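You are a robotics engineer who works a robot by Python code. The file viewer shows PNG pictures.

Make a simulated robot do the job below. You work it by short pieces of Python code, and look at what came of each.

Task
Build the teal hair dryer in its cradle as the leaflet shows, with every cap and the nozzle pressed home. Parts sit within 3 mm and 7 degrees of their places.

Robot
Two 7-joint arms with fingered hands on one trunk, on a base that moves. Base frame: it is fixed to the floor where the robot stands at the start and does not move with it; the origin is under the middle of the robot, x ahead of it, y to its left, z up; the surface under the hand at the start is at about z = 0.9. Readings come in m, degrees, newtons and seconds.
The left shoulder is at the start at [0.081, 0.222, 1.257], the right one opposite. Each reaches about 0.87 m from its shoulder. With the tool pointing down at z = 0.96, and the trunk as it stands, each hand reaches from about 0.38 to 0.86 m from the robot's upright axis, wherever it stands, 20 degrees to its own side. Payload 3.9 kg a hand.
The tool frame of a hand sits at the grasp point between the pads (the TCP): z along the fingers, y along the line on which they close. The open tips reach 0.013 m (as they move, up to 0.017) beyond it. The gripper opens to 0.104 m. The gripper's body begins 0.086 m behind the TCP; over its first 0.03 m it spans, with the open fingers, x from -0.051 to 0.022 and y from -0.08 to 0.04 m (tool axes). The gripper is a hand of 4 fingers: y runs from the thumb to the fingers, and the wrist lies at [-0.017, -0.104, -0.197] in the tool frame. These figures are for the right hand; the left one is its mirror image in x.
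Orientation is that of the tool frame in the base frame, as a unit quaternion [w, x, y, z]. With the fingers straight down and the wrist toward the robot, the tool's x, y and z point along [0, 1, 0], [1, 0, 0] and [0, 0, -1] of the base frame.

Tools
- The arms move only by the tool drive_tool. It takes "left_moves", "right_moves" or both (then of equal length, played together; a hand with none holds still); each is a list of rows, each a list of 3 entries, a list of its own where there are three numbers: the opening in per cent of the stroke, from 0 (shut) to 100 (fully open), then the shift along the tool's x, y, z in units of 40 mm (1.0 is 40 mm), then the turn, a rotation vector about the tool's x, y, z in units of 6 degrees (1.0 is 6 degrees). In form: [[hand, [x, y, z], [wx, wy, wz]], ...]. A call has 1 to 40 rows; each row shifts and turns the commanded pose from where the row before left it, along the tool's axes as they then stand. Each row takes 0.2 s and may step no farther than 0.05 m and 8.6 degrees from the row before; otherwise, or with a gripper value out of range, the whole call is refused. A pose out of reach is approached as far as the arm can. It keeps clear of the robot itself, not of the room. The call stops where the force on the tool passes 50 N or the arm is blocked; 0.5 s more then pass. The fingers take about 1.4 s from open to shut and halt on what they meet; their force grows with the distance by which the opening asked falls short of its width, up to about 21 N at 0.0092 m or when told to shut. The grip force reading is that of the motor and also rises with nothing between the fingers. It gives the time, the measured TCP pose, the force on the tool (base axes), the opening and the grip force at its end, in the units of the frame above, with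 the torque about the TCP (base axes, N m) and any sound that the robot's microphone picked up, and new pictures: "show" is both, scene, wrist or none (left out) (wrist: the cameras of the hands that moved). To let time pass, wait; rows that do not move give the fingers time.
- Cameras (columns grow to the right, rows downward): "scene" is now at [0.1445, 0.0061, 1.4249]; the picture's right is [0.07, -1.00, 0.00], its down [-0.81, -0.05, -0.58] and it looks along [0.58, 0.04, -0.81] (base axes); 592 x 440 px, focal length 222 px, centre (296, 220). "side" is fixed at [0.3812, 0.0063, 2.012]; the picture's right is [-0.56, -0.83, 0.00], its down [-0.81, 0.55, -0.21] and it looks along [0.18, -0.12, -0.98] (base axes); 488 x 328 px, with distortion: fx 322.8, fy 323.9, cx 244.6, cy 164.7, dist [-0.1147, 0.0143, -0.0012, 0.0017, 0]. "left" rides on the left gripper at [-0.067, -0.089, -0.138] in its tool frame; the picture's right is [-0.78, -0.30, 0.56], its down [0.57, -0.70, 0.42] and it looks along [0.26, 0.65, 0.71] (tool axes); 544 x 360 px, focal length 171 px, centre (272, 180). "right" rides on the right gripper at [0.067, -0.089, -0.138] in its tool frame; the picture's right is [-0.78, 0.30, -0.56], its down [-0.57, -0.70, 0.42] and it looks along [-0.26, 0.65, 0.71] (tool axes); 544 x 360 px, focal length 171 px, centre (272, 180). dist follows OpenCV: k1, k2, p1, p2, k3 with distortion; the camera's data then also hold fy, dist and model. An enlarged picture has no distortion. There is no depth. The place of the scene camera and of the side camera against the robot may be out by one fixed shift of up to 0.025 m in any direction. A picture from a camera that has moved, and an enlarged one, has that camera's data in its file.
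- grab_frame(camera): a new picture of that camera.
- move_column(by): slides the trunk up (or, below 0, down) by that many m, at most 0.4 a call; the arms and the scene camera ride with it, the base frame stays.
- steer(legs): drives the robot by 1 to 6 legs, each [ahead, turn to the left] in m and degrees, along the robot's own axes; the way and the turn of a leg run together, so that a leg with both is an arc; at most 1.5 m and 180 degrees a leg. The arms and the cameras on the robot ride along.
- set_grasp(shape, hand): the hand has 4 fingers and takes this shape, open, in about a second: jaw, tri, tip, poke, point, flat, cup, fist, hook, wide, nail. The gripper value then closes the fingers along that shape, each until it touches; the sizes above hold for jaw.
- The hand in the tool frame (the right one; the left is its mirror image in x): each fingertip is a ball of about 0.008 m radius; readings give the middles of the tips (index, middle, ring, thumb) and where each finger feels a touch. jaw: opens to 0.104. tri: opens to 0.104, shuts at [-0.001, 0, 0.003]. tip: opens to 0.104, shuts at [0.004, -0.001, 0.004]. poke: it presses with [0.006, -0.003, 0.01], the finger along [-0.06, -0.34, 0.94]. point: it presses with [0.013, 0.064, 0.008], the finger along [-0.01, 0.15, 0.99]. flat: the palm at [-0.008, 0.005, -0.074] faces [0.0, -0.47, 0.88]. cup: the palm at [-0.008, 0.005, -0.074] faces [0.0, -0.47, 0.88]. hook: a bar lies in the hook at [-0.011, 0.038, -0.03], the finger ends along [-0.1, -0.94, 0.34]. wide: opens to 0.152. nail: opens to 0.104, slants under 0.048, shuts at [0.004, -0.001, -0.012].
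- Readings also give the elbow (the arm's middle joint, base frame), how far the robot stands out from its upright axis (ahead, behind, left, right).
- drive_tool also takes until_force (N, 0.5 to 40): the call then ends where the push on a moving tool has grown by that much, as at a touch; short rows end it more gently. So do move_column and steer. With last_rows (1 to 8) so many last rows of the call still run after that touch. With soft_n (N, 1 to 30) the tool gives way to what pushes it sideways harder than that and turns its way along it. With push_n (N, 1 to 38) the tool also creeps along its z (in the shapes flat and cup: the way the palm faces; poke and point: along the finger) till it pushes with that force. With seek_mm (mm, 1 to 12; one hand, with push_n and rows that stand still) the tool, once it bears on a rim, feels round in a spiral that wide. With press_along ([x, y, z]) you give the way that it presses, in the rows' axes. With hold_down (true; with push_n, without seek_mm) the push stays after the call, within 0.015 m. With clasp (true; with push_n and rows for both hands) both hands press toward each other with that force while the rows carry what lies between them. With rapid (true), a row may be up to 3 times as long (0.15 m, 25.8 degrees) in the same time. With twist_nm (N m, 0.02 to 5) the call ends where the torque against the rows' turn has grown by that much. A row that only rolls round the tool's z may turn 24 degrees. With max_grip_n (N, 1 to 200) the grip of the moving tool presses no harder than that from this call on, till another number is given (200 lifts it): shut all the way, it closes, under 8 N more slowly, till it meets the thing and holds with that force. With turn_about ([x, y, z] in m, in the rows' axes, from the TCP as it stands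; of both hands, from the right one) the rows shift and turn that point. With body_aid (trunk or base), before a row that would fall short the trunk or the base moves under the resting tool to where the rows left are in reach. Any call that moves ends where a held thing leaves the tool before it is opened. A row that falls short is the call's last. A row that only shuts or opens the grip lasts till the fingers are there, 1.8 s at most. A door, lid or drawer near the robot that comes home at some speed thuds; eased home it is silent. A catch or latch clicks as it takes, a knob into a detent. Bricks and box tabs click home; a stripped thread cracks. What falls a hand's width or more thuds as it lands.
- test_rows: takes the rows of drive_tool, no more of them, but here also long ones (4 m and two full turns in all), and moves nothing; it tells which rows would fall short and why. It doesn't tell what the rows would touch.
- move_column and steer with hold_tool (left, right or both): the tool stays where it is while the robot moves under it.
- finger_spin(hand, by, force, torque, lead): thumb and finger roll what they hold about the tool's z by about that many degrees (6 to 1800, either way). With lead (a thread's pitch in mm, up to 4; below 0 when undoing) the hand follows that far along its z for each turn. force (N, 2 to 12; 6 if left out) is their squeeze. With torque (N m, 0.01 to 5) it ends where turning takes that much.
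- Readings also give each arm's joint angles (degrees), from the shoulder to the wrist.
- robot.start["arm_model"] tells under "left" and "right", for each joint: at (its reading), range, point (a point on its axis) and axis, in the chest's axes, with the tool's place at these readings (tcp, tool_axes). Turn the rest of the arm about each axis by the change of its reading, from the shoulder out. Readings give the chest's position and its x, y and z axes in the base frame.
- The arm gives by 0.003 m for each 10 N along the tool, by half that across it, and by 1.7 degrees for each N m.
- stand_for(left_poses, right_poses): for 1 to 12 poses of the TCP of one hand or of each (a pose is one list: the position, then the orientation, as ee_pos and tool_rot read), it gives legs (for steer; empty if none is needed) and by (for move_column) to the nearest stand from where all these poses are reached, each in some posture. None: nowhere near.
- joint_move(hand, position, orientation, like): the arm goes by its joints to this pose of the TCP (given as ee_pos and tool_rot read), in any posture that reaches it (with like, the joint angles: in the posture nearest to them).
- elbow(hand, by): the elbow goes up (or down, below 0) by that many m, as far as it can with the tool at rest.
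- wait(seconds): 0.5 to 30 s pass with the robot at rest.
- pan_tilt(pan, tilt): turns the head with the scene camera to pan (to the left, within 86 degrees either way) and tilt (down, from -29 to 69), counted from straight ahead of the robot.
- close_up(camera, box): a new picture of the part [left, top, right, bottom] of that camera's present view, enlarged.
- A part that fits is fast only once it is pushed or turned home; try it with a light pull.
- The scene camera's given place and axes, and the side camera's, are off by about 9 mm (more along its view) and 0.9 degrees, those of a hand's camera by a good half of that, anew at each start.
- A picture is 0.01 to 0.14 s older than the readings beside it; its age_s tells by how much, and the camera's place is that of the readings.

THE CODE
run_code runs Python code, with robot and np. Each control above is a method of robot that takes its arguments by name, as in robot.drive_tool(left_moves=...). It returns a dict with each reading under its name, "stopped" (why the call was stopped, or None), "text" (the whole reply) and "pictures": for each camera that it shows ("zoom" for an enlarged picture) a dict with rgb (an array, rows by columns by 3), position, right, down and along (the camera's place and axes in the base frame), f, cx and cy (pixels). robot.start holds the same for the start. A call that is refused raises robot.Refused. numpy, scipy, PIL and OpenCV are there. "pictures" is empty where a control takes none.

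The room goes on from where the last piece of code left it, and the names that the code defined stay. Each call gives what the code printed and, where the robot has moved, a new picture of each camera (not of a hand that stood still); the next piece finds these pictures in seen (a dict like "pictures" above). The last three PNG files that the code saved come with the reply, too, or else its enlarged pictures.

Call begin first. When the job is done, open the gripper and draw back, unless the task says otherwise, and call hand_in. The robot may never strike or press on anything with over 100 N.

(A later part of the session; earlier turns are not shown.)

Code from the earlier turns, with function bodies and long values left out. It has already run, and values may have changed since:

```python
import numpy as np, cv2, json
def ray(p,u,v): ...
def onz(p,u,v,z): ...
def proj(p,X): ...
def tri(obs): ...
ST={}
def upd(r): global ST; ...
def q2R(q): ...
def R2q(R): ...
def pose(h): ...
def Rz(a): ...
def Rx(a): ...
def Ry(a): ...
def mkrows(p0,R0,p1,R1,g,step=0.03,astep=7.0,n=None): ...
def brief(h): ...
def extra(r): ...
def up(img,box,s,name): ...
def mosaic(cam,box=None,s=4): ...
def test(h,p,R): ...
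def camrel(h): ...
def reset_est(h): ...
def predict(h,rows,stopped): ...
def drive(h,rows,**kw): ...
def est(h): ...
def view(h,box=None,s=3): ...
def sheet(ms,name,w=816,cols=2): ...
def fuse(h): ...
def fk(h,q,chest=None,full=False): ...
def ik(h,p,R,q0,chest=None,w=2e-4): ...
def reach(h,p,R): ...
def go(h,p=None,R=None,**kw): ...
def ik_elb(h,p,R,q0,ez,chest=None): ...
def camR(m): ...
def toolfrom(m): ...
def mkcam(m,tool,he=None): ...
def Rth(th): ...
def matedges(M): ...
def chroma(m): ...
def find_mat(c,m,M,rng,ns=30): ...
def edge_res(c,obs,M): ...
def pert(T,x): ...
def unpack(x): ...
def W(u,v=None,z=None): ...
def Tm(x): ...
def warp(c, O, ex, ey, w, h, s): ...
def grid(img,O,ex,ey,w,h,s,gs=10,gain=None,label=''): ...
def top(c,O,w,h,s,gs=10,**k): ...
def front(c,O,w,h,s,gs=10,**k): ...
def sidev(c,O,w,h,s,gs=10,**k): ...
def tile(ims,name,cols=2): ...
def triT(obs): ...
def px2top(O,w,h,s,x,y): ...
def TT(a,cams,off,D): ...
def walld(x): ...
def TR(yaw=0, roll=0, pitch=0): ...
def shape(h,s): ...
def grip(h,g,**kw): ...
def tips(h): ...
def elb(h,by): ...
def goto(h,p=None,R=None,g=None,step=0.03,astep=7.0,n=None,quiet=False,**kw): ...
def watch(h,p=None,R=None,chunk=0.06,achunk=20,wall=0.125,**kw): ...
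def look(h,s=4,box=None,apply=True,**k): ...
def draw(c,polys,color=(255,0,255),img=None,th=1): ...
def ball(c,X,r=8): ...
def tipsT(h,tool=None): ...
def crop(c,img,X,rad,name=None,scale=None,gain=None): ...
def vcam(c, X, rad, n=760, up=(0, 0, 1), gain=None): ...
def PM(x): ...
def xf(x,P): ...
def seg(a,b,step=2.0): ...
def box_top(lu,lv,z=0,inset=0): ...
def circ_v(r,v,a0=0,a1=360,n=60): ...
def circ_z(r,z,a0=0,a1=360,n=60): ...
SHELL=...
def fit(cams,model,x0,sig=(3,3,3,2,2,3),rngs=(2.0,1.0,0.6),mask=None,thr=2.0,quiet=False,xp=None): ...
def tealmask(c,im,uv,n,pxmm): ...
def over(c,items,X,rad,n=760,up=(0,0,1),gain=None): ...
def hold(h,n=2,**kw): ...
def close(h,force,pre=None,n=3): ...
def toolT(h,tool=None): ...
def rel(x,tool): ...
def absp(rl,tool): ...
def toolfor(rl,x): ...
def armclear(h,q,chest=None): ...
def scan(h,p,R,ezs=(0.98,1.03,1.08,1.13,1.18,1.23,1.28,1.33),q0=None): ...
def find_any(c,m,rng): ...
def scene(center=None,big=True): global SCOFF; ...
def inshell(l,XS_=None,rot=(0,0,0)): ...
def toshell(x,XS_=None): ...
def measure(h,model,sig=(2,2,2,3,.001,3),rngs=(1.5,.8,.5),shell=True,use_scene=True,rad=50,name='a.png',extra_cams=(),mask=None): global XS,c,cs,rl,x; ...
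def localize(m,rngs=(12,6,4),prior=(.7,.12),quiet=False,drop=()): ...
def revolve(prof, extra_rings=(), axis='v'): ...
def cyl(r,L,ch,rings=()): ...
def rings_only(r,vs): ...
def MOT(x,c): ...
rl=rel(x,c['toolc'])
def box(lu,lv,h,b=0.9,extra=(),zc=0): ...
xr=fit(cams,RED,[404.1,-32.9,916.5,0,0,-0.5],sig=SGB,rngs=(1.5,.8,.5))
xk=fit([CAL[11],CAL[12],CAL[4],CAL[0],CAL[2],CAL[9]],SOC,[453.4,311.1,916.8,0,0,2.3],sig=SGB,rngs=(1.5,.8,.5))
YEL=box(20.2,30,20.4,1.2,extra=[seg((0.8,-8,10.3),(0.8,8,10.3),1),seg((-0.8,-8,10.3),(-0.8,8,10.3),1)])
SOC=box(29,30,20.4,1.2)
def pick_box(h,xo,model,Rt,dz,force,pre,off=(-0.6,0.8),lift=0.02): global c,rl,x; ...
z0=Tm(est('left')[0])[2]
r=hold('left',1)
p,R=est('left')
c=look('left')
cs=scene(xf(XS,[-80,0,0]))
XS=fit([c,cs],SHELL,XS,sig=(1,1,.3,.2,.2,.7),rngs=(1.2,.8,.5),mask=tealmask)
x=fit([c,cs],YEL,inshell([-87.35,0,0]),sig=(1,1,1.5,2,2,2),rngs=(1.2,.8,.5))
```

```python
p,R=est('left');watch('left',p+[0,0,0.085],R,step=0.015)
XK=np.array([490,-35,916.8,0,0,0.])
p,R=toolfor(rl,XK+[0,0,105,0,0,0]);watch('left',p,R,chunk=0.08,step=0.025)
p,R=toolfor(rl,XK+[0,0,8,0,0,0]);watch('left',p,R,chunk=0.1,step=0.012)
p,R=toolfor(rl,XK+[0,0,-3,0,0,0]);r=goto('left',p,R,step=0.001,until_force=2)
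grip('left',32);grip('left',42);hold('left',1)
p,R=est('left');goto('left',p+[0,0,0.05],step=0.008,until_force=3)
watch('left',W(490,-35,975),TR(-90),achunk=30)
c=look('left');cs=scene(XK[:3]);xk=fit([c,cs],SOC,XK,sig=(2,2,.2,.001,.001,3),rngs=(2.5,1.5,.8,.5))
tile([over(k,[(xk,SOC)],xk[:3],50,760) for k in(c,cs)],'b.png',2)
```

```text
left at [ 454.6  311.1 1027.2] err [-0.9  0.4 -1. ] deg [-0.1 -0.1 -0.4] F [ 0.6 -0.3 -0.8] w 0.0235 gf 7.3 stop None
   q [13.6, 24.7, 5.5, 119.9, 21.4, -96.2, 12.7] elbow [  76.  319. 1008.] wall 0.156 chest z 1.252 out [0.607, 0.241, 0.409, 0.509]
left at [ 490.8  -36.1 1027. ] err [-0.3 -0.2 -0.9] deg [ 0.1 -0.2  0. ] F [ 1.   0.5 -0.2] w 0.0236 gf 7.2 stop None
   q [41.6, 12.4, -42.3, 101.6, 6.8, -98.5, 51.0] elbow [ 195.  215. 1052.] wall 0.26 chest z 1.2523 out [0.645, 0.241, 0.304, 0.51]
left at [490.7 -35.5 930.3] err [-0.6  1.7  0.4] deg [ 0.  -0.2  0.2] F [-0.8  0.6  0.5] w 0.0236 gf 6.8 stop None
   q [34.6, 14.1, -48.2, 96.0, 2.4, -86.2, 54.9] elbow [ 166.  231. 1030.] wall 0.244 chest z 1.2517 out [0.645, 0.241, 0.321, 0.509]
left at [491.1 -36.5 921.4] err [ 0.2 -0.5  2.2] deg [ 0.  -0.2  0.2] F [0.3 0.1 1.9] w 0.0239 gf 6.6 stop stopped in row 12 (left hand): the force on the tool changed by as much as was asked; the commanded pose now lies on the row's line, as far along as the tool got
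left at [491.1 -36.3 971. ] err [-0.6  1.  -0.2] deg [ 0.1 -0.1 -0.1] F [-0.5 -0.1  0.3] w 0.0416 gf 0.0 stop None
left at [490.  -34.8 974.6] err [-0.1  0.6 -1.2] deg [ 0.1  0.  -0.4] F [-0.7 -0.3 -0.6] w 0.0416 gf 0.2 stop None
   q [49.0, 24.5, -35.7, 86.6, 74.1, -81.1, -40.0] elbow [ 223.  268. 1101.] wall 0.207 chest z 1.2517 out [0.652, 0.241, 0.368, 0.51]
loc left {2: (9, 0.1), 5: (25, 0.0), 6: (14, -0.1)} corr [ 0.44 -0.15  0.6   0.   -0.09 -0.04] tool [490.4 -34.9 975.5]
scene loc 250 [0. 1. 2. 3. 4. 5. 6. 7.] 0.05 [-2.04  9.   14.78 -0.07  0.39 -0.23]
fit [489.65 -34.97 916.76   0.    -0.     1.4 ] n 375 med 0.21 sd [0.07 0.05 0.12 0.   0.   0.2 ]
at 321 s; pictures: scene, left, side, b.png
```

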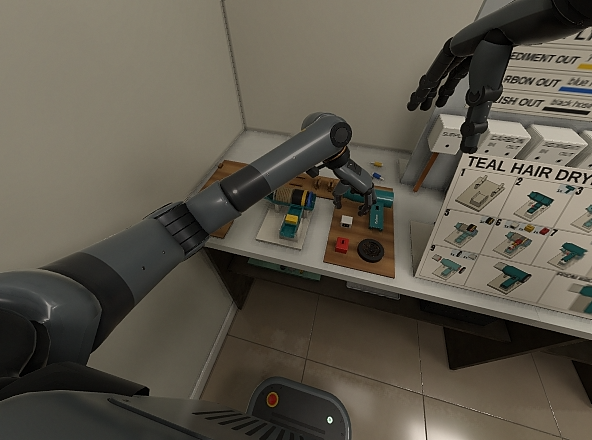

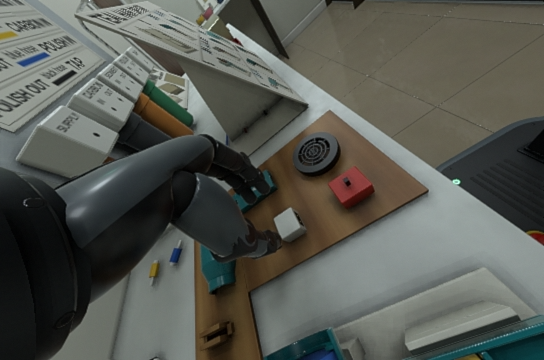

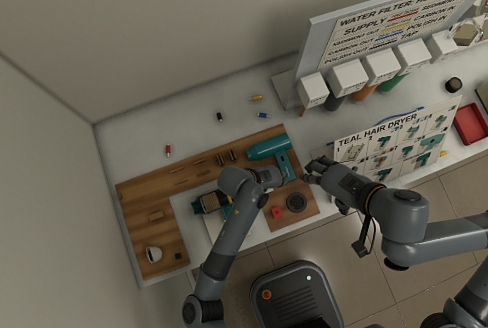

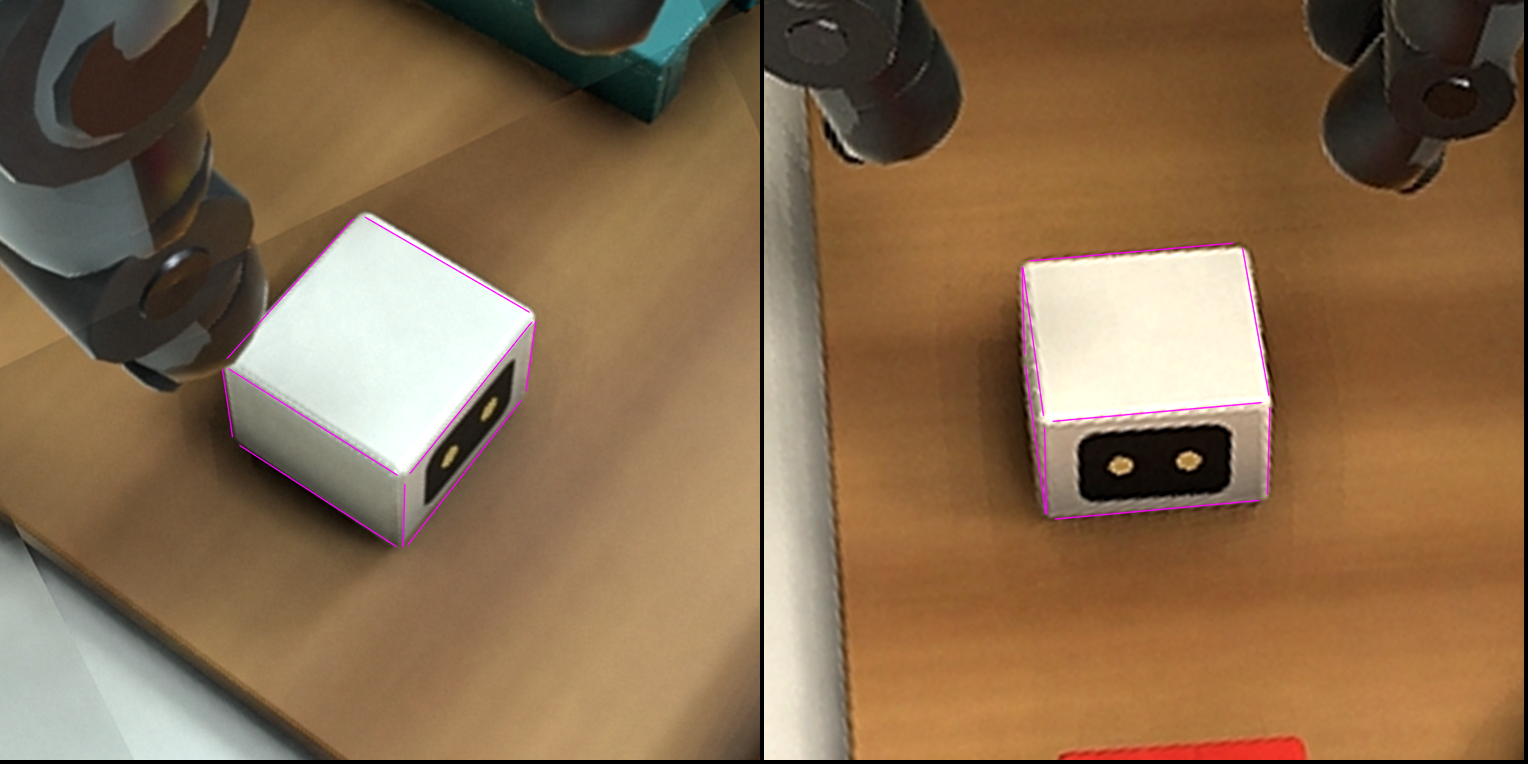

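```python
SOC=box(28.6,30,20.4,1.2)
pick_box('left',xk,SOC,TR(-90+xk[5]),926.5,7,34)
p,R=est('left');goto('left',p+[0,0,0.055],step=0.015)
p,R=toolfor(rl,inshell([-116.3,-70,35]));watch('left',p,R,chunk=0.04,step=0.02)
p,R=toolfor(rl,inshell([-116.3,0,35]));watch('left',p,R,chunk=0.03,step=0.02)
measure('left',SOC,sig=(1.5,1.5,1.5,2,2,2),rngs=(1.2,.8,.5),rad=45)
p,R=toolfor(rl,inshell([-116.3,0,13]));watch('left',p,R,step=0.004,until_force=2.5)
measure('left',SOC,sig=(1.5,1.5,1.5,2,2,2),rngs=(1.2,.8,.5),rad=45)
```

```text
left at [488.9 -35.6 942.5] err [-0.8  1.2 -0.1] deg [ 0.3  0.2 -0.1] F [ 0.3  0.1 -0.5] w 0.0416 gf 0.1 stop None
   q [46.3, 23.8, -37.3, 85.4, 71.8, -77.8, -40.4] elbow [0.2693, 0.2131, 1.0879] chest z 1.2517
loc left {2: (4, 0.8), 4: (2, -0.4), 5: (25, 0.1), 6: (15, -0.1)} corr [-0.93  1.07  1.02  0.12 -0.02 -0.08] tool [487.5 -34.9 943.4]
fit [489.01 -35.39 916.79   0.    -0.    -0.66] n 157 med 0.14 sd [0.08 0.11 0.1  0.   0.   0.27]
left at [488.6 -36.4 926.5] err [ 0.7 -1.2 -0.2] deg [-0.1  0.1  0.3] F [0.2 0.1 0.2] w 0.0416 gf 0.1 stop None
   q [45.4, 23.1, -38.0, 84.0, 71.1, -76.0, -41.6] elbow [0.2673, 0.2115, 1.0839] chest z 1.2517
closed w 0.026 gf 7.0 F [ 0.4  0.2 -0.3] tips [[-8.2, 19.9, 3.5], [11.0, 19.8, 3.8], [29.0, -6.9, -61.2], [0.1, -21.7, 3.2]] None
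left_touch [[-0.0099, 0.014, 0.0045], [0.0107, 0.0147, 0.0042], None, [0.0003, -0.0158, 0.003]]
left at [488.8 -36.5 946.3] err [ 0.6  1.2 -0.7] deg [-0.2  0.   0.1] F [ 0.   0.4 -0.4] w 0.026 gf 7.8 stop None
loc left {2: (6, 0.2), 4: (1, -0.3), 5: (25, 0.1), 6: (15, -0.3)} corr [-0.49  0.69  0.61  0.04 -0.03 -0.02] tool [487.8 -36.2 946.6]
scene loc 246 [2. 3. 4. 5. 6. 7.] 0.05 [-2.09  9.23 14.82 -0.05  0.4  -0.23]
fit [488.8  -35.66 936.48  -0.19  -6.46   2.6 ] n 311 med 0.13 sd [0.1  0.07 0.16 0.43 0.3  0.24]
tips rel [[-9.2, -20.9, 6.5], [10.5, -20.0, 6.3], [-1.5, 21.2, 6.9]]
left at [ 487.9  -36.1 1001.4] err [ 0.4  0.5 -0.9] deg [-0.2  0.   0.2] F [-0.4  0.4 -0.3] w 0.026 gf 7.1 stop None
left at [ 392.7   41.5 1000.9] err [1.  1.6 0.2] deg [-0.2  0.  -0.2] F [-0.2 -0.5  0.5] w 0.026 gf 7.4 stop None
   q [35.1, 38.3, -27.3, 111.5, 83.9, -89.4, -31.9] elbow [ 168.  348. 1085.] wall 0.127 chest z 1.2509 out [0.579, 0.241, 0.449, 0.509]
elbow [ 153.  339. 1066.] wall 0.136 [31.0, 34.8, -20.9, 111.7, 81.2, -95.6, -34.7] None
elbow [ 144.  313. 1037.] wall 0.162 [27.1, 28.0, -13.0, 111.5, 76.0, -104.3, -38.3] None
left at [ 392.6  111.4 1000.9] err [0.  0.3 1. ] deg [0.2 0.2 0.3] F [ 0.7 -0.2  0.4] w 0.026 gf 6.8 stop None
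   q [26.6, 32.5, -12.2, 111.7, 79.6, -103.3, -38.9] elbow [ 136.  336. 1050.] wall 0.139 chest z 1.2522 out [0.579, 0.241, 0.435, 0.51]
loc left {3: (11, -0.1), 5: (15, 0.0), 6: (18, 0.1)} corr [ 0.06  0.19 -0.08  0.04  0.   -0.  ] tool [ 392.3  111.2 1001.4]
scene loc 330 [0. 1. 2. 3. 4. 5. 6.] 0.09 [-1.59  9.11 14.81 -0.06  0.36 -0.22]
fit [392.16 111.89 991.36  -0.26   0.11   0.16] n 309 med 0.16 sd [0.07 0.06 0.12 0.4  0.29 0.26]
fit [508.97 111.4  955.97  -0.03  -0.31   0.04] n 441 med 0.13 sd [0.08 0.06 0.12 0.09 0.07 0.04]
in shell [-116.62    0.55   36.03   -0.23    0.43    0.12]
left at [392.6 110.4 978.2] err [-0.7 -0.9 -0.8] deg [-0.1 -0.1 -0.2] F [ 0.7 -0.6  0. ] w 0.026 gf 7.0 stop None
   q [25.8, 35.7, -16.0, 110.9, 80.3, -98.2, -41.2] elbow [ 131.  347. 1052.] wall 0.128 chest z 1.2522 out [0.579, 0.241, 0.45, 0.509]
loc left {3: (8, -0.1), 5: (16, -0.0), 6: (7, 0.0)} corr [ 0.18 -0.09  0.52 -0.06 -0.06 -0.01] tool [392.6 110.1 978.9]
scene loc 335 [0. 1. 2. 3. 4. 5. 6.] 0.08 [-1.51  9.05 14.72 -0.06  0.36 -0.22]
fit [392.23 111.13 969.54   1.36  -0.43   0.91] n 316 med 0.17 sd [0.07 0.06 0.12 0.34 0.32 0.24]
fit [508.77 111.54 955.88  -0.19  -0.24   0.05] n 322 med 0.16 sd [0.11 0.06 0.13 0.1  0.09 0.05]
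in shell [-116.49   -0.36   14.14    1.56   -0.19    0.86]
at 339 s; pictures: scene, left, side, a.png
```

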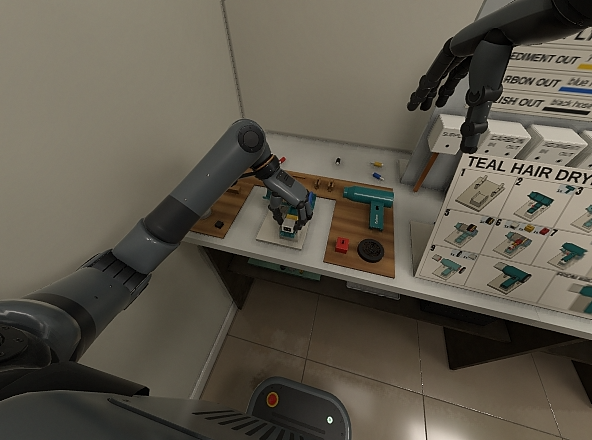

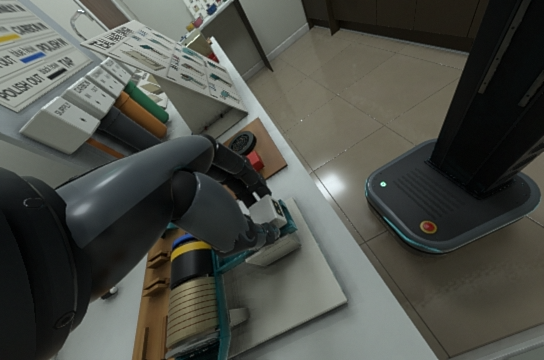

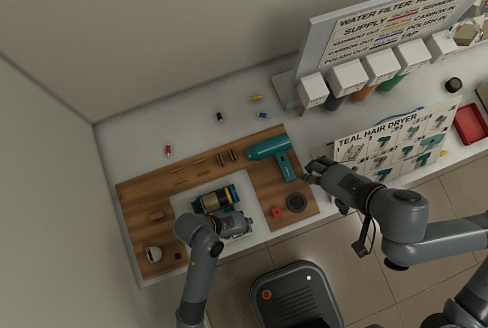

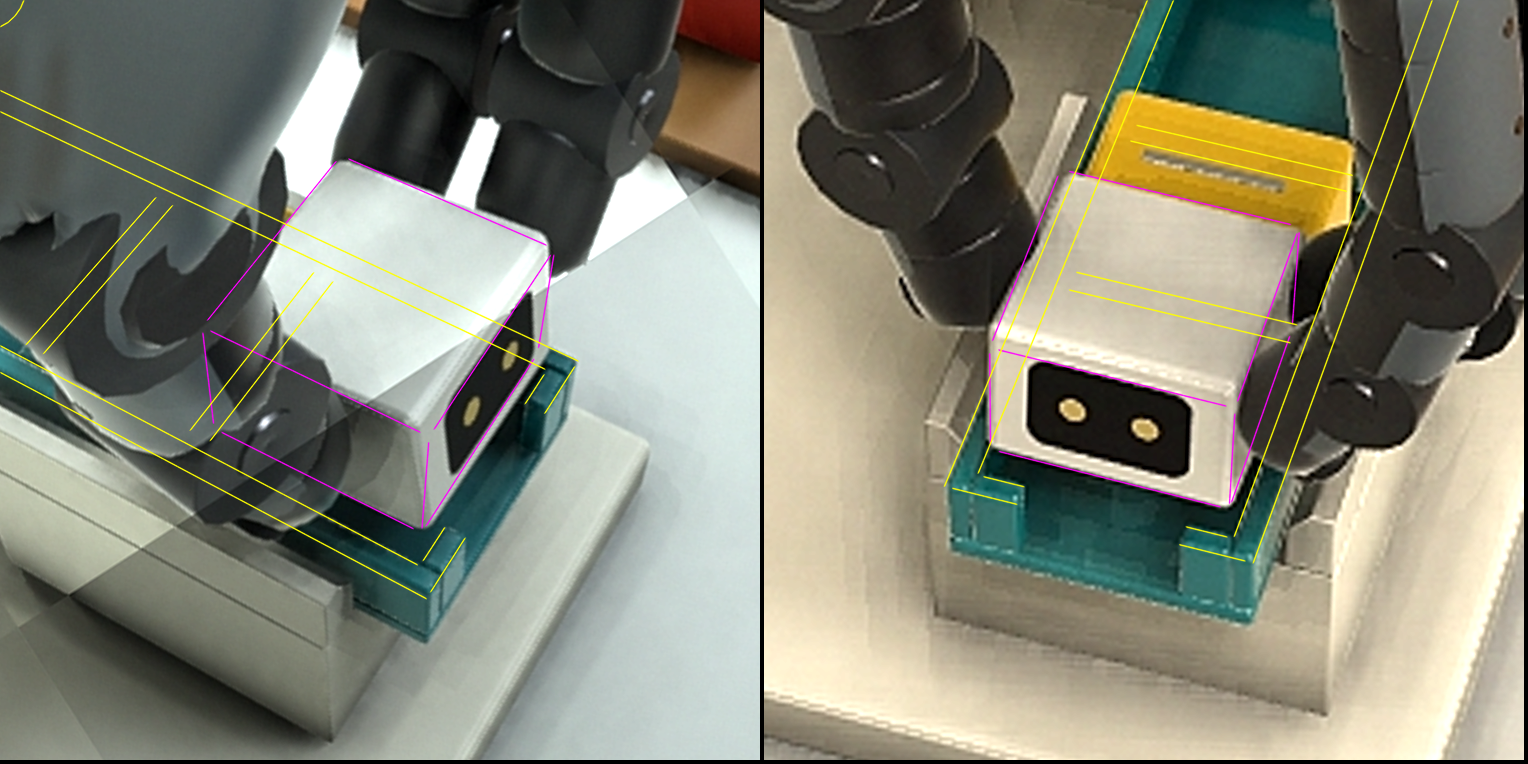

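```python
ins=[seg((-14.4,-8,6.5),(-14.4,8,6.5),1),seg((-14.4,-8,-6.5),(-14.4,8,-6.5),1),seg((-14.4,10.5,-4),(-14.4,10.5,4),1),seg((-14.4,-10.5,-4),(-14.4,-10.5,4),1)]
SOC=box(28.6,30,20.4,1.2,extra=ins)
for pit in(0,3,6.5):
    x0=x.copy();x0[4]=pit;y=fit([c,cs],SOC,x0,sig=(1.5,1.5,1.5,2,3,2),rngs=(1.0,.7,.5));print(toshell(y).round(2))
tile([over(k,[(y,SOC)],y[:3],30,760) for k in(c,cs)],'b.png',2)
```

```text
fit [392.03 111.32 969.83   1.82  -0.45   1.65] n 371 med 0.17 sd [0.06 0.06 0.11 0.32 0.31 0.21]
[-116.68   -0.18   14.43    2.01   -0.21    1.6 ]
fit [392.09 110.8  969.66   0.76   4.91   0.02] n 388 med 0.14 sd [0.06 0.07 0.1  0.36 0.24 0.21]
[-116.63   -0.69   14.27    0.96    5.15   -0.01]
fit [392.11 110.72 969.61   0.52   4.97  -0.05] n 392 med 0.14 sd [0.06 0.07 0.1  0.35 0.24 0.21]
[-116.6    -0.77   14.21    0.71    5.21   -0.09]
at 339 s; pictures: b.png
```

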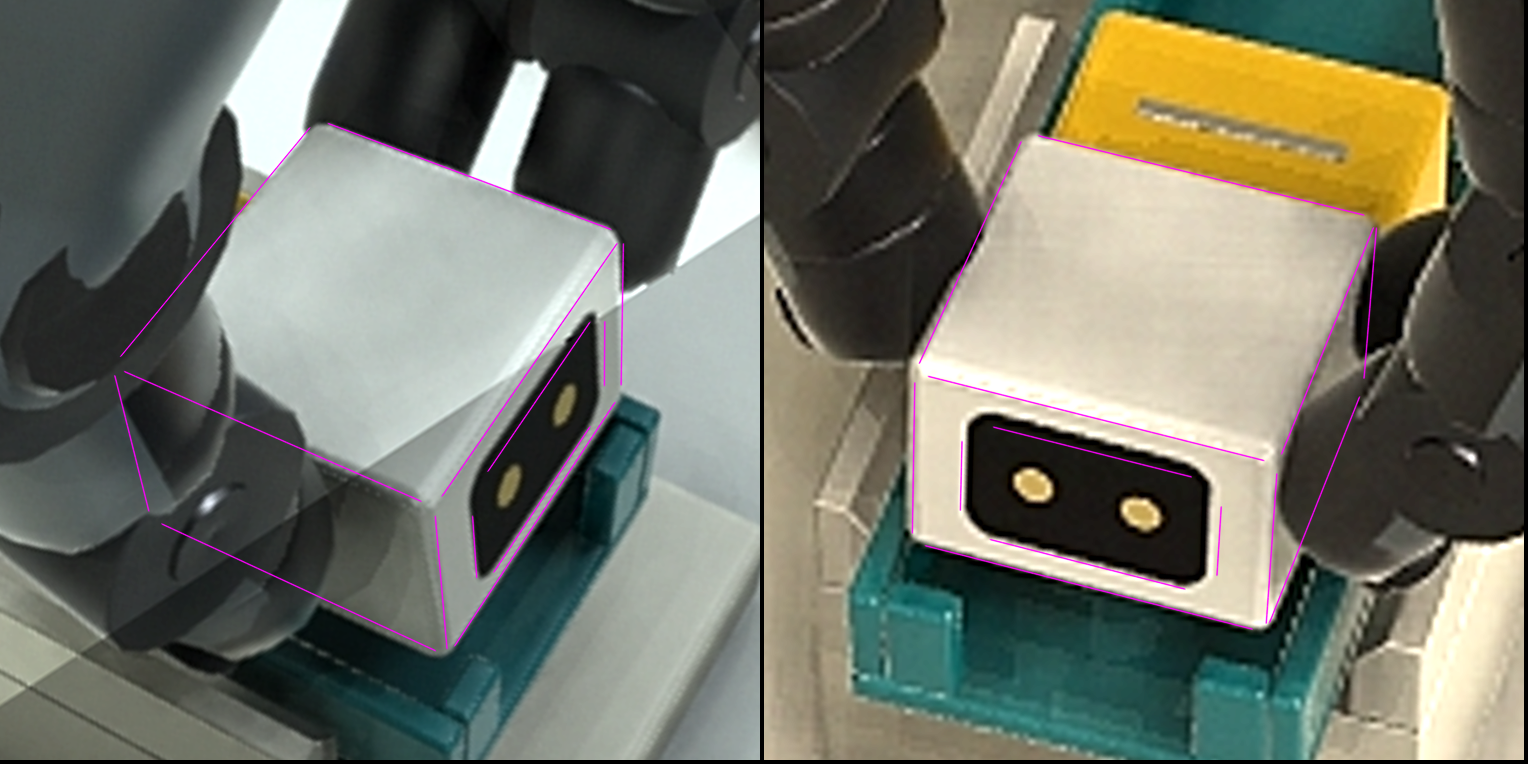

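```python
ins=[seg((-14.4,-7,7),(-14.4,7,7),1),seg((-14.4,-7,-7),(-14.4,7,-7),1),seg((-14.4,9.9,-4),(-14.4,9.9,4),1),seg((-14.4,-9.9,-4),(-14.4,-9.9,4),1)]
SOC=box(28.6,30,20.4,1.2,extra=ins)
y[4]=6.3;x=fit([c,cs],SOC,y,sig=(1.5,1.5,1.5,2,3,2),rngs=(0.8,.6,.5));rl=rel(x,c['toolc'])
p,R=toolfor(rl,inshell([-116.3,0,13]));watch('left',p,R,step=0.002,astep=2)
measure('left',SOC,sig=(1,1,1,2,2,2),rngs=(1.0,.7,.5),rad=35,name='b.png')
d=toshell(x)
if abs(d[0]+116.3)<1 and abs(d[1])<1 and np.abs(d[3:]).max()<2:
    z0=Tm(est('left')[0])[2]
    p,R=toolfor(rl,inshell([-116.3,0,-1]));r=goto('left',p,R,step=0.001,until_force=2)
    print('went down',z0-Tm(est('left')[0])[2],ST.get('left_touch'),walld(ST['left_elbow']))
    measure('left',SOC,sig=(1,1,1,2,2,2),rngs=(1.0,.7,.5),rad=35)
```

```text
fit [392.15 110.8  969.56   0.32   4.92  -0.37] n 410 med 0.16 sd [0.07 0.07 0.1  0.33 0.24 0.23]
left at [391.9 111.  977.7] err [-0.6  1.  -0.5] deg [ 0.2 -0.1 -0. ] F [ 0.2  0.3 -0.5] w 0.026 gf 7.3 stop None
   q [22.4, 36.5, -15.3, 115.5, 77.2, -94.8, -43.0] elbow [ 113.  358. 1046.] wall 0.117 chest z 1.2522 out [0.575, 0.241, 0.457, 0.509]
loc left {3: (10, -0.1), 5: (21, -0.0), 6: (20, 0.0)} corr [ 0.26  0.15  0.22  0.02 -0.09 -0.03] tool [391.6 111.5 978. ]
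scene loc 332 [0. 1. 2. 3. 4. 5. 6.] 0.08 [-1.61  9.04 14.77 -0.07  0.36 -0.22]
fit [392.   112.33 968.32   0.31  -0.11   0.06] n 414 med 0.15 sd [0.07 0.07 0.11 0.34 0.26 0.24]
fit [509.28 111.48 955.67  -0.18  -0.11   0.02] n 295 med 0.15 sd [0.12 0.06 0.13 0.1  0.08 0.05]
in shell [-117.25    0.85   12.87    0.48   -0.      0.04]
left at [392.5 111.5 966.7] err [-0.1  0.8  2.6] deg [ 0.  -0.2  0. ] F [-0.7  0.4  0.7] w 0.0254 gf 7.5 stop stopped in row 13 (left hand): the force on the tool changed by as much as was asked; the commanded pose now lies on the row's line, as far along as the tool got
went down 11.252219279459382 [[-0.009, 0.0143, 0.0036], [0.0109, 0.0147, 0.0055], None, [-0.0011, -0.0149, 0.0032]] 0.11921790329757163
loc left {3: (9, 0.1), 5: (16, 0.0), 6: (17, -0.1)} corr [-0.07 -0.86  0.92 -0.03 -0.02  0.  ] tool [392.4 110.2 967.7]
scene loc 328 [0. 1. 2. 3. 4. 5. 6.] 0.08 [-1.59  8.93 14.72 -0.07  0.36 -0.22]
fit [392.64 110.76 958.49   1.39  -2.     1.24] n 409 med 0.13 sd [0.07 0.06 0.1  0.3  0.25 0.2 ]
fit [509.3  111.48 955.49  -0.21  -0.02   0.12] n 291 med 0.13 sd [0.13 0.06 0.13 0.09 0.08 0.05]
in shell [-116.66   -0.5     3.04    1.6    -1.99    1.11]
at 343 s; pictures: scene, left, side, b.png, a.png
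```

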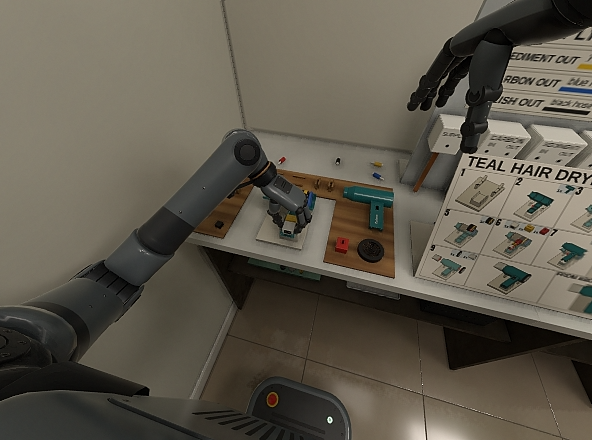

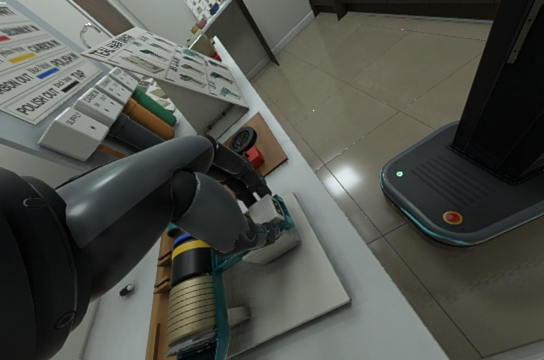

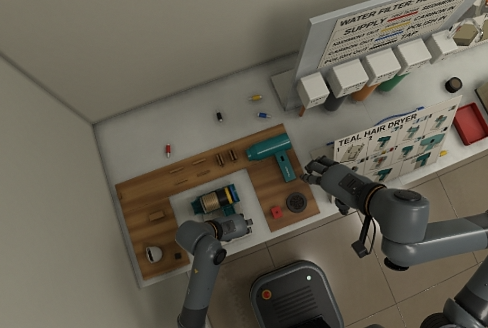

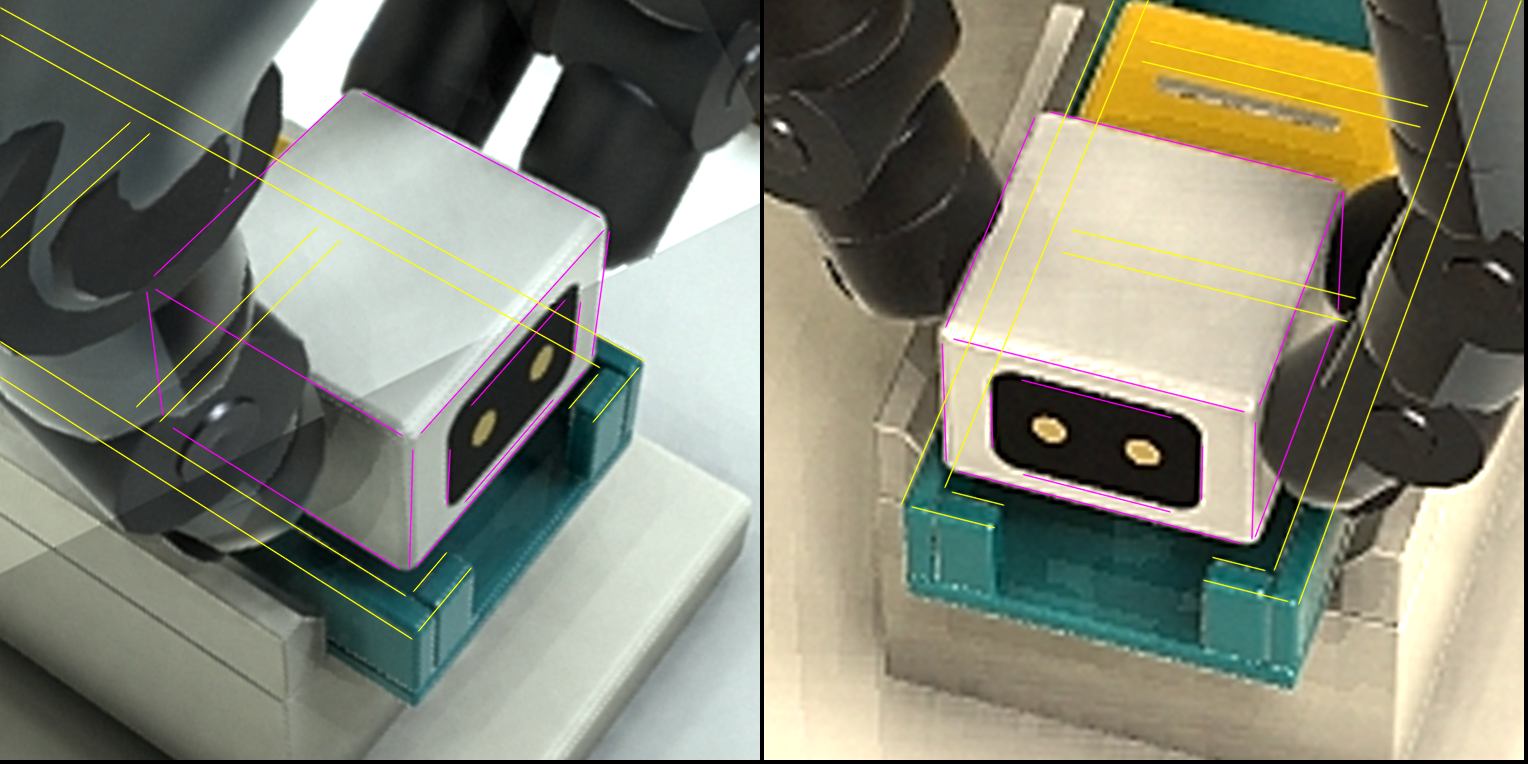

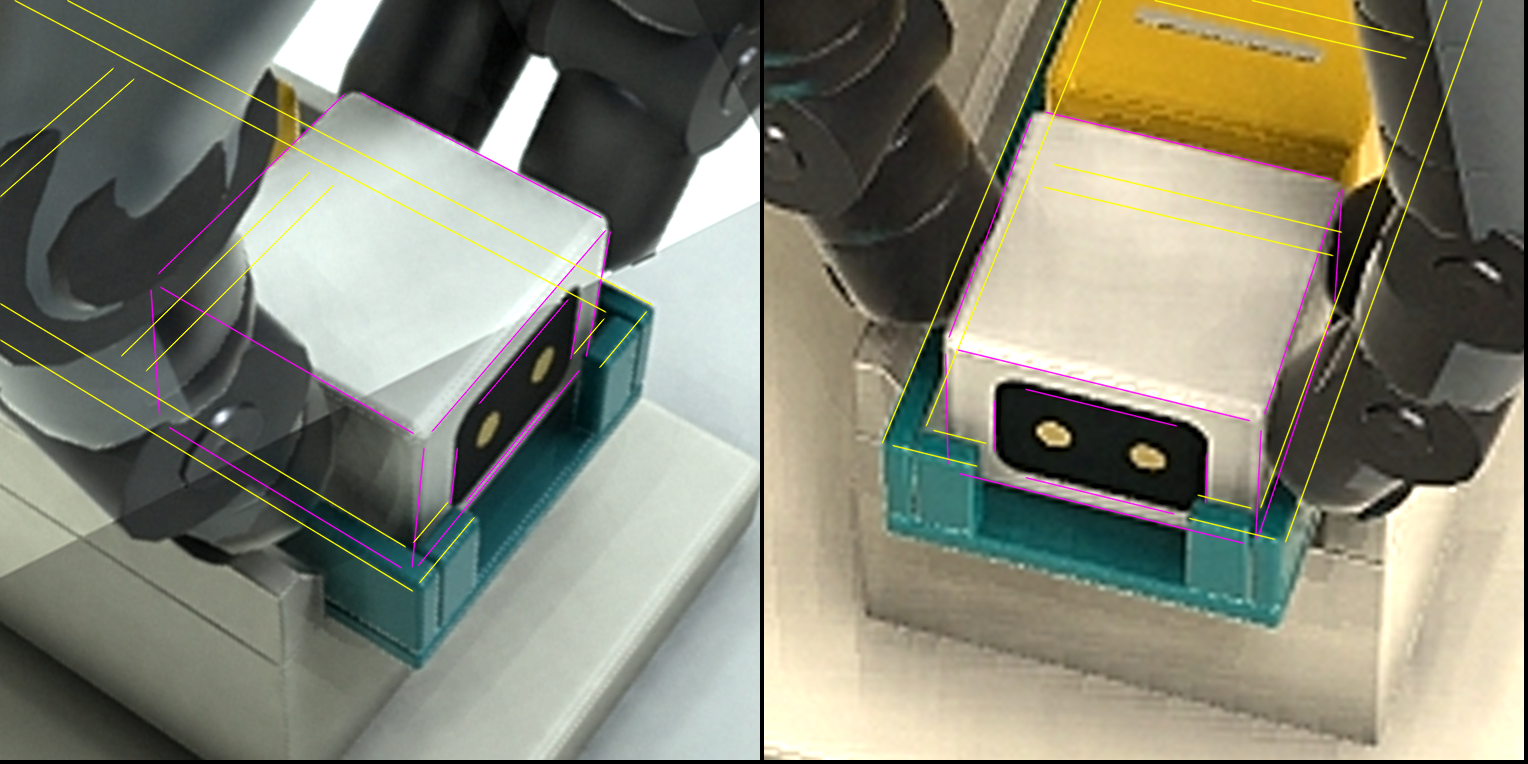

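```python
p,R=est('left');goto('left',p+[0,0,0.0008])
r=grip('left',30);extra(r);r=grip('left',39);extra(r);r=hold('left',1);extra(r)
p,R=est('left');watch('left',p+[0,0,0.045],R,step=0.008,chunk=0.03,until_force=3)
watch('left',W(404,-33,1000),TR(-90.4),chunk=0.04)
cs=scene(xf(XS,[-100,0,0]))
x=fit([cs],SOC,inshell([-116.3,0,0.5]),sig=(.7,1,1.5,2,2,2),rngs=(1.0,.7,.5));print(toshell(x).round(2))
tile([over(cs,[(x,SOC),(XS,SHELL)],xf(XS,[-100,0,0]),45,760)],'b.png',1)
RED=box(36.6,30,20.4,1.2)
STEM=[s_+[0,0,23.2] for s_ in box_top(5,5)]
pick_box('left',xr,RED,TR(-90+xr[5]),926.2,7,34)
```

```text
left at [392.6 110.3 968.5] err [ 1.1  0.6 -0.3] deg [ 0.  -0.   0.1] F [-0.8 -0.2 -0.6] w 0.0255 gf 7.2 stop None
elbow [ 105.  319. 1022.] wall 0.156 [20.1, 27.5, -11.0, 114.1, 70.1, -100.9, -46.5] None
left at [ 392.9  110.5 1013.2] err [-0.8  0.  -0.2] deg [0.1 0.  0.1] F [ 0.4  0.3 -0.8] w 0.0397 gf 0.1 stop None
   q [25.2, 35.9, -12.3, 116.8, 79.5, -98.7, -39.9] elbow [ 130.  353. 1056.] wall 0.122 chest z 1.2528 out [0.575, 0.241, 0.452, 0.509]
elbow [ 125.  309. 1029.] wall 0.166 [23.8, 26.4, -7.6, 116.3, 72.5, -106.5, -41.9] None
left at [ 404.2  -33.3 1000.1] err [ 1.  -1.2  0.4] deg [ 0.  -0.1 -0.1] F [-0.2 -0.6  0.3] w 0.0397 gf 0.0 stop None
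   q [35.2, 21.7, -28.7, 109.7, 64.8, -92.0, -30.4] elbow [ 175.  272. 1048.] wall 0.203 chest z 1.2522 out [0.575, 0.241, 0.367, 0.509]
scene loc 263 [0. 2. 3. 4. 5. 6. 7.] 0.05 [-1.95  9.33 14.92 -0.04  0.4  -0.24]
fit [392.86 111.18 955.85   2.86  -1.25   1.99] n 224 med 0.16 sd [0.5  0.16 0.68 0.41 0.38 0.3 ]
[-116.44   -0.06    0.4     3.07   -1.24    1.87]
left at [403.4 -33.8 942.1] err [-0.8  0.8 -0.4] deg [-0.1  0.2 -0. ] F [0.5 0.1 0.1] w 0.0397 gf 0.1 stop None
   q [30.8, 21.9, -32.3, 106.4, 61.8, -86.1, -35.2] elbow [0.2107, 0.2348, 1.0313] chest z 1.2522
loc left {2: (3, 2.0), 4: (24, -0.1), 5: (12, 0.0), 6: (1, 0.3)} corr [-0.59  0.24  0.75  0.06 -0.07 -0.05] tool [402.3 -33.7 943. ]
fit [403.98 -33.46 916.8    0.     0.     0.78] n 180 med 0.14 sd [0.07 0.1  0.1  0.   0.   0.26]
left at [403.7 -34.3 926. ] err [ 2.1 -0.2 -1.1] deg [-0.2  0.1 -0.3] F [ 0.8 -0.2  0.3] w 0.0397 gf 0.1 stop None
   q [30.1, 21.5, -33.4, 104.6, 61.0, -84.2, -36.8] elbow [0.2074, 0.2345, 1.0303] chest z 1.2522
closed w 0.0278 gf 7.0 F [-0.1  0.3 -0.2] tips [[-8.7, 19.8, 3.9], [10.7, 20.6, 2.7], [30.4, -7.3, -60.7], [-0.4, -21.4, 3.1]] None
left_touch [[-0.0091, 0.015, 0.0045], [0.0106, 0.0153, 0.0032], None, [0.0002, -0.0159, 0.0035]]
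left at [404.2 -34.4 945.9] err [-0.3 -0.2  0.7] deg [-0.   0.1 -0.1] F [-0.3 -0.6 -0.1] w 0.0278 gf 7.3 stop None
loc left {2: (4, 1.9), 4: (23, -0.1), 5: (12, 0.1), 6: (3, 0.3)} corr [-0.13  0.56  0.29  0.11 -0.09 -0.05] tool [403.5 -33.9 946.3]
scene loc 313 [0. 1. 2. 3. 4. 5. 6. 7.] 0.06 [-2.05  9.13 14.85 -0.06  0.4  -0.23]
fit [403.51 -33.54 937.66  -0.54   1.69  -0.98] n 386 med 0.1 sd [0.08 0.06 0.12 0.26 0.23 0.18]
tips rel [[-8.9, -20.1, 4.7], [10.5, -21.1, 5.9], [-0.2, 21.0, 5.5]]
at 361 s; pictures: scene, left, side, b.png, a.png
```

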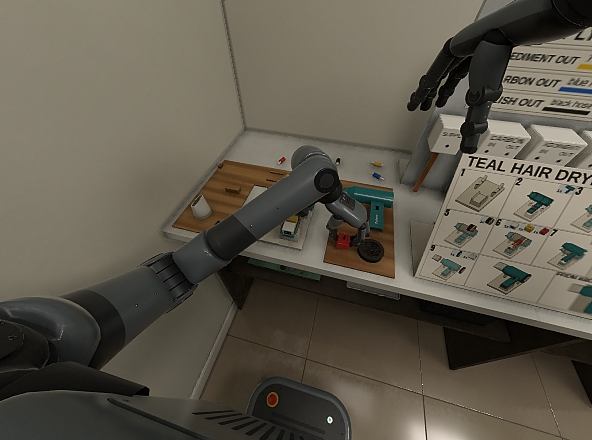

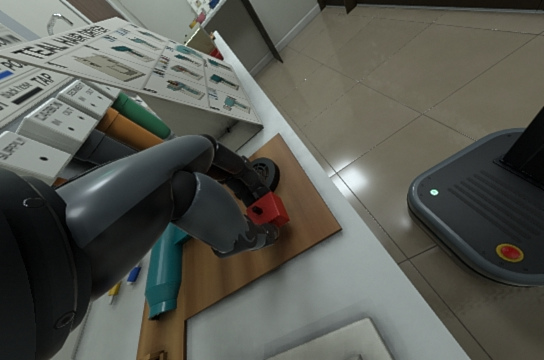

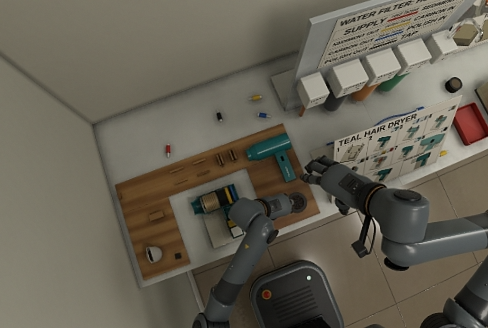

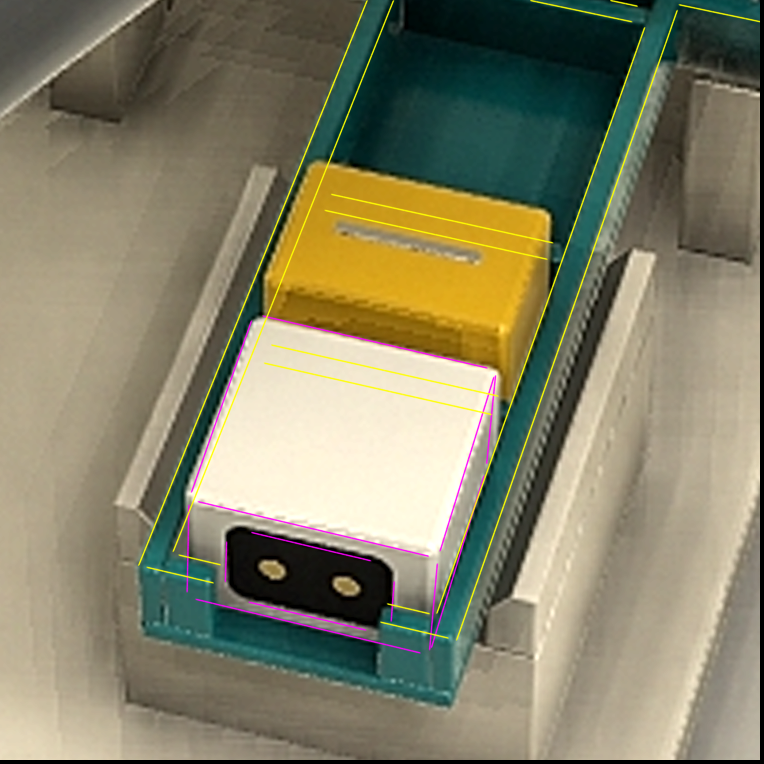

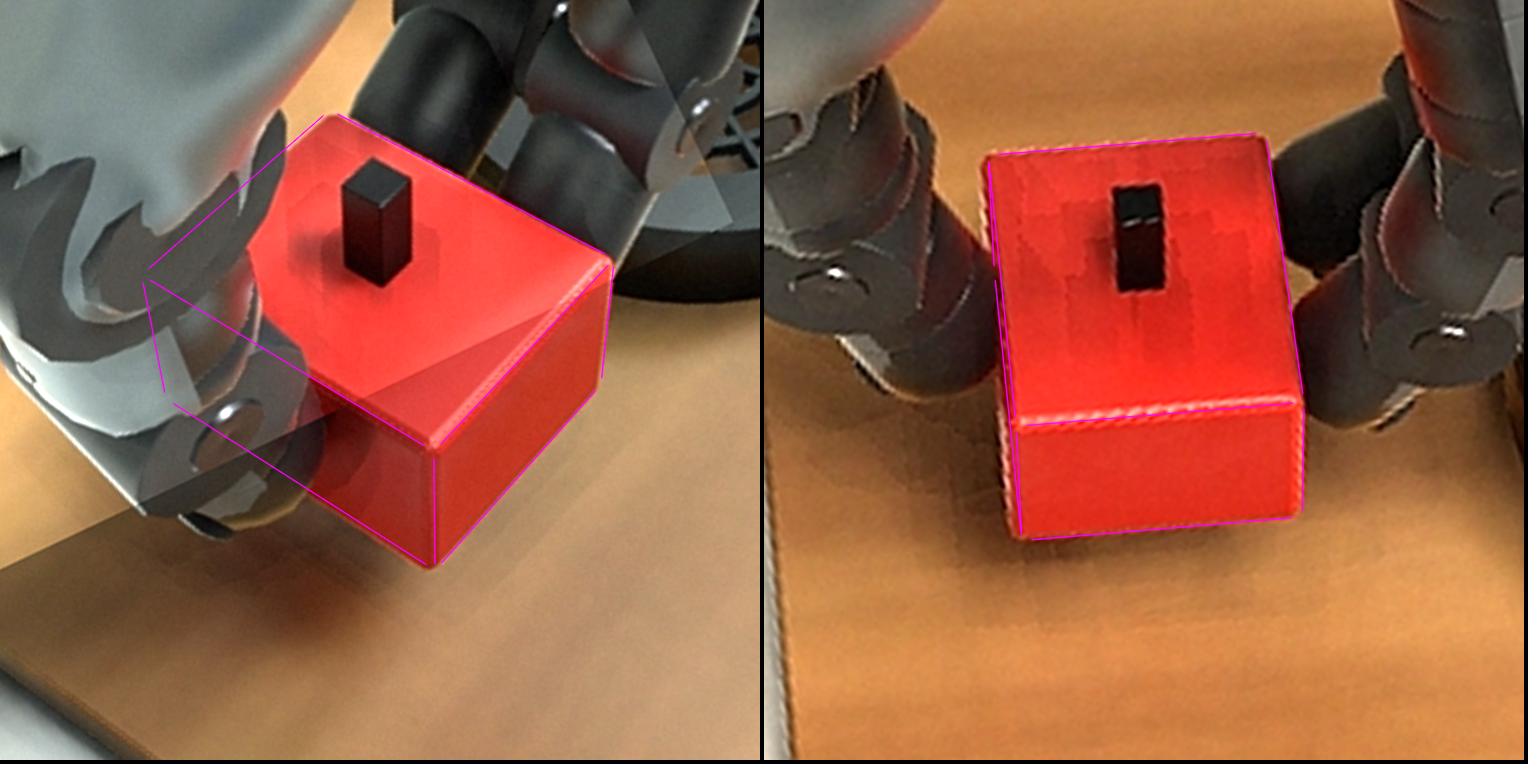

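```python
y=fit([c,cs],box_top(5,5,23),x,sig=(.5,.5,3,.01,.01,.01),rngs=(1.5,.8,.5));print('stem top',23+y[2]-x[2])
SH=23+y[2]-x[2]
_b=box(36.6,30,20.4,1.2);_s=box(5,5,SH-10.2,0.2,zc=(SH+10.2)/2)
def RED(x,c): return _b(x,c)+_s(x,c)*2
x=fit([c,cs],RED,x,sig=(1,1,1,2,2,2),rngs=(1,.7,.5));rl=rel(x,c['toolc'])
p,R=est('left');goto('left',p+[0,0,0.065],step=0.015)
p,R=toolfor(rl,inshell([-54.55,0,45]));watch('left',p,R,chunk=0.03,step=0.02)
measure('left',RED,sig=(1.5,1.5,1.5,2,2,2),rngs=(1.2,.8,.5),rad=45)
p,R=toolfor(rl,inshell([-54.55,0,13.5]));watch('left',p,R,step=0.003,chunk=0.02,until_force=2.5)
measure('left',RED,sig=(1.5,1.5,1.5,2,2,2),rngs=(1.2,.8,.5),rad=45)
```

```text
fit [403.05 -33.16 936.44  -0.54   1.69  -0.98] n 39 med 0.08 sd [0.23 0.14 0.31 0.01 0.01 0.01]
stem top 21.776934337275634
fit [403.26 -33.32 938.09  -0.83   1.36  -0.36] n 536 med 0.16 sd [0.07 0.06 0.1  0.21 0.23 0.17]
left at [ 403.6  -34.2 1011.3] err [ 0.8 -1.2  0.1] deg [-0.1  0.   0. ] F [-0.4  0.5  0.2] w 0.0278 gf 7.0 stop None
left at [ 454.9  110.8 1008.7] err [0.8 0.  0.3] deg [0.2 0.2 0.1] F [0.4 0.3 0. ] w 0.0278 gf 7.0 stop None
   q [33.5, 33.1, -15.0, 103.2, 75.8, -97.2, -45.5] elbow [ 165.  331. 1069.] wall 0.144 chest z 1.2511 out [0.613, 0.241, 0.432, 0.509]
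loc left {2: (4, 0.1), 3: (29, -0.1), 5: (32, -0.1), 6: (16, 0.1)} corr [ 0.25  0.56  0.05 -0.06  0.06 -0.04] tool [ 455.1  111.6 1008.3]
scene loc 342 [0. 1. 2. 3. 4. 5. 6.] 0.09 [-1.52  9.17 14.91 -0.05  0.35 -0.22]
fit [455.26 112.23 999.67   0.48  -0.61   0.5 ] n 513 med 0.14 sd [0.06 0.05 0.08 0.2  0.2  0.18]
fit [509.65 111.43 955.36  -0.1   -0.04   0.04] n 549 med 0.15 sd [0.09 0.06 0.13 0.09 0.08 0.04]
in shell [-54.36   0.75  44.36   0.58  -0.57   0.46]
left at [455.  110.7 977.6] err [ 0.3 -1.3  1. ] deg [ 0.1 -0.   0.1] F [-0.8  0.5  0.1] w 0.0274 gf 7.3 stop None
   q [31.4, 32.4, -16.4, 101.4, 74.7, -94.6, -48.7] elbow [ 157.  328. 1060.] wall 0.147 chest z 1.2511 out [0.614, 0.241, 0.43, 0.509]
loc left {3: (25, -0.0), 5: (19, 0.0), 6: (17, 0.0)} corr [ 0.17 -0.47  0.57  0.01 -0.06  0.  ] tool [454.7 110.3 978.2]
scene loc 320 [0. 1. 2. 3. 4. 5. 6.] 0.08 [-1.41  9.23 14.81 -0.05  0.35 -0.22]
fit [454.79 110.6  969.28   0.13   0.78   0.07] n 490 med 0.15 sd [0.07 0.06 0.08 0.24 0.26 0.19]
fit [509.99 111.42 955.32  -0.11  -0.12   0.03] n 364 med 0.14 sd [0.09 0.07 0.17 0.12 0.09 0.04]
in shell [-55.17  -0.82  14.08   0.24   0.91   0.04]
at 370 s; pictures: scene, left, side, a.png
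```

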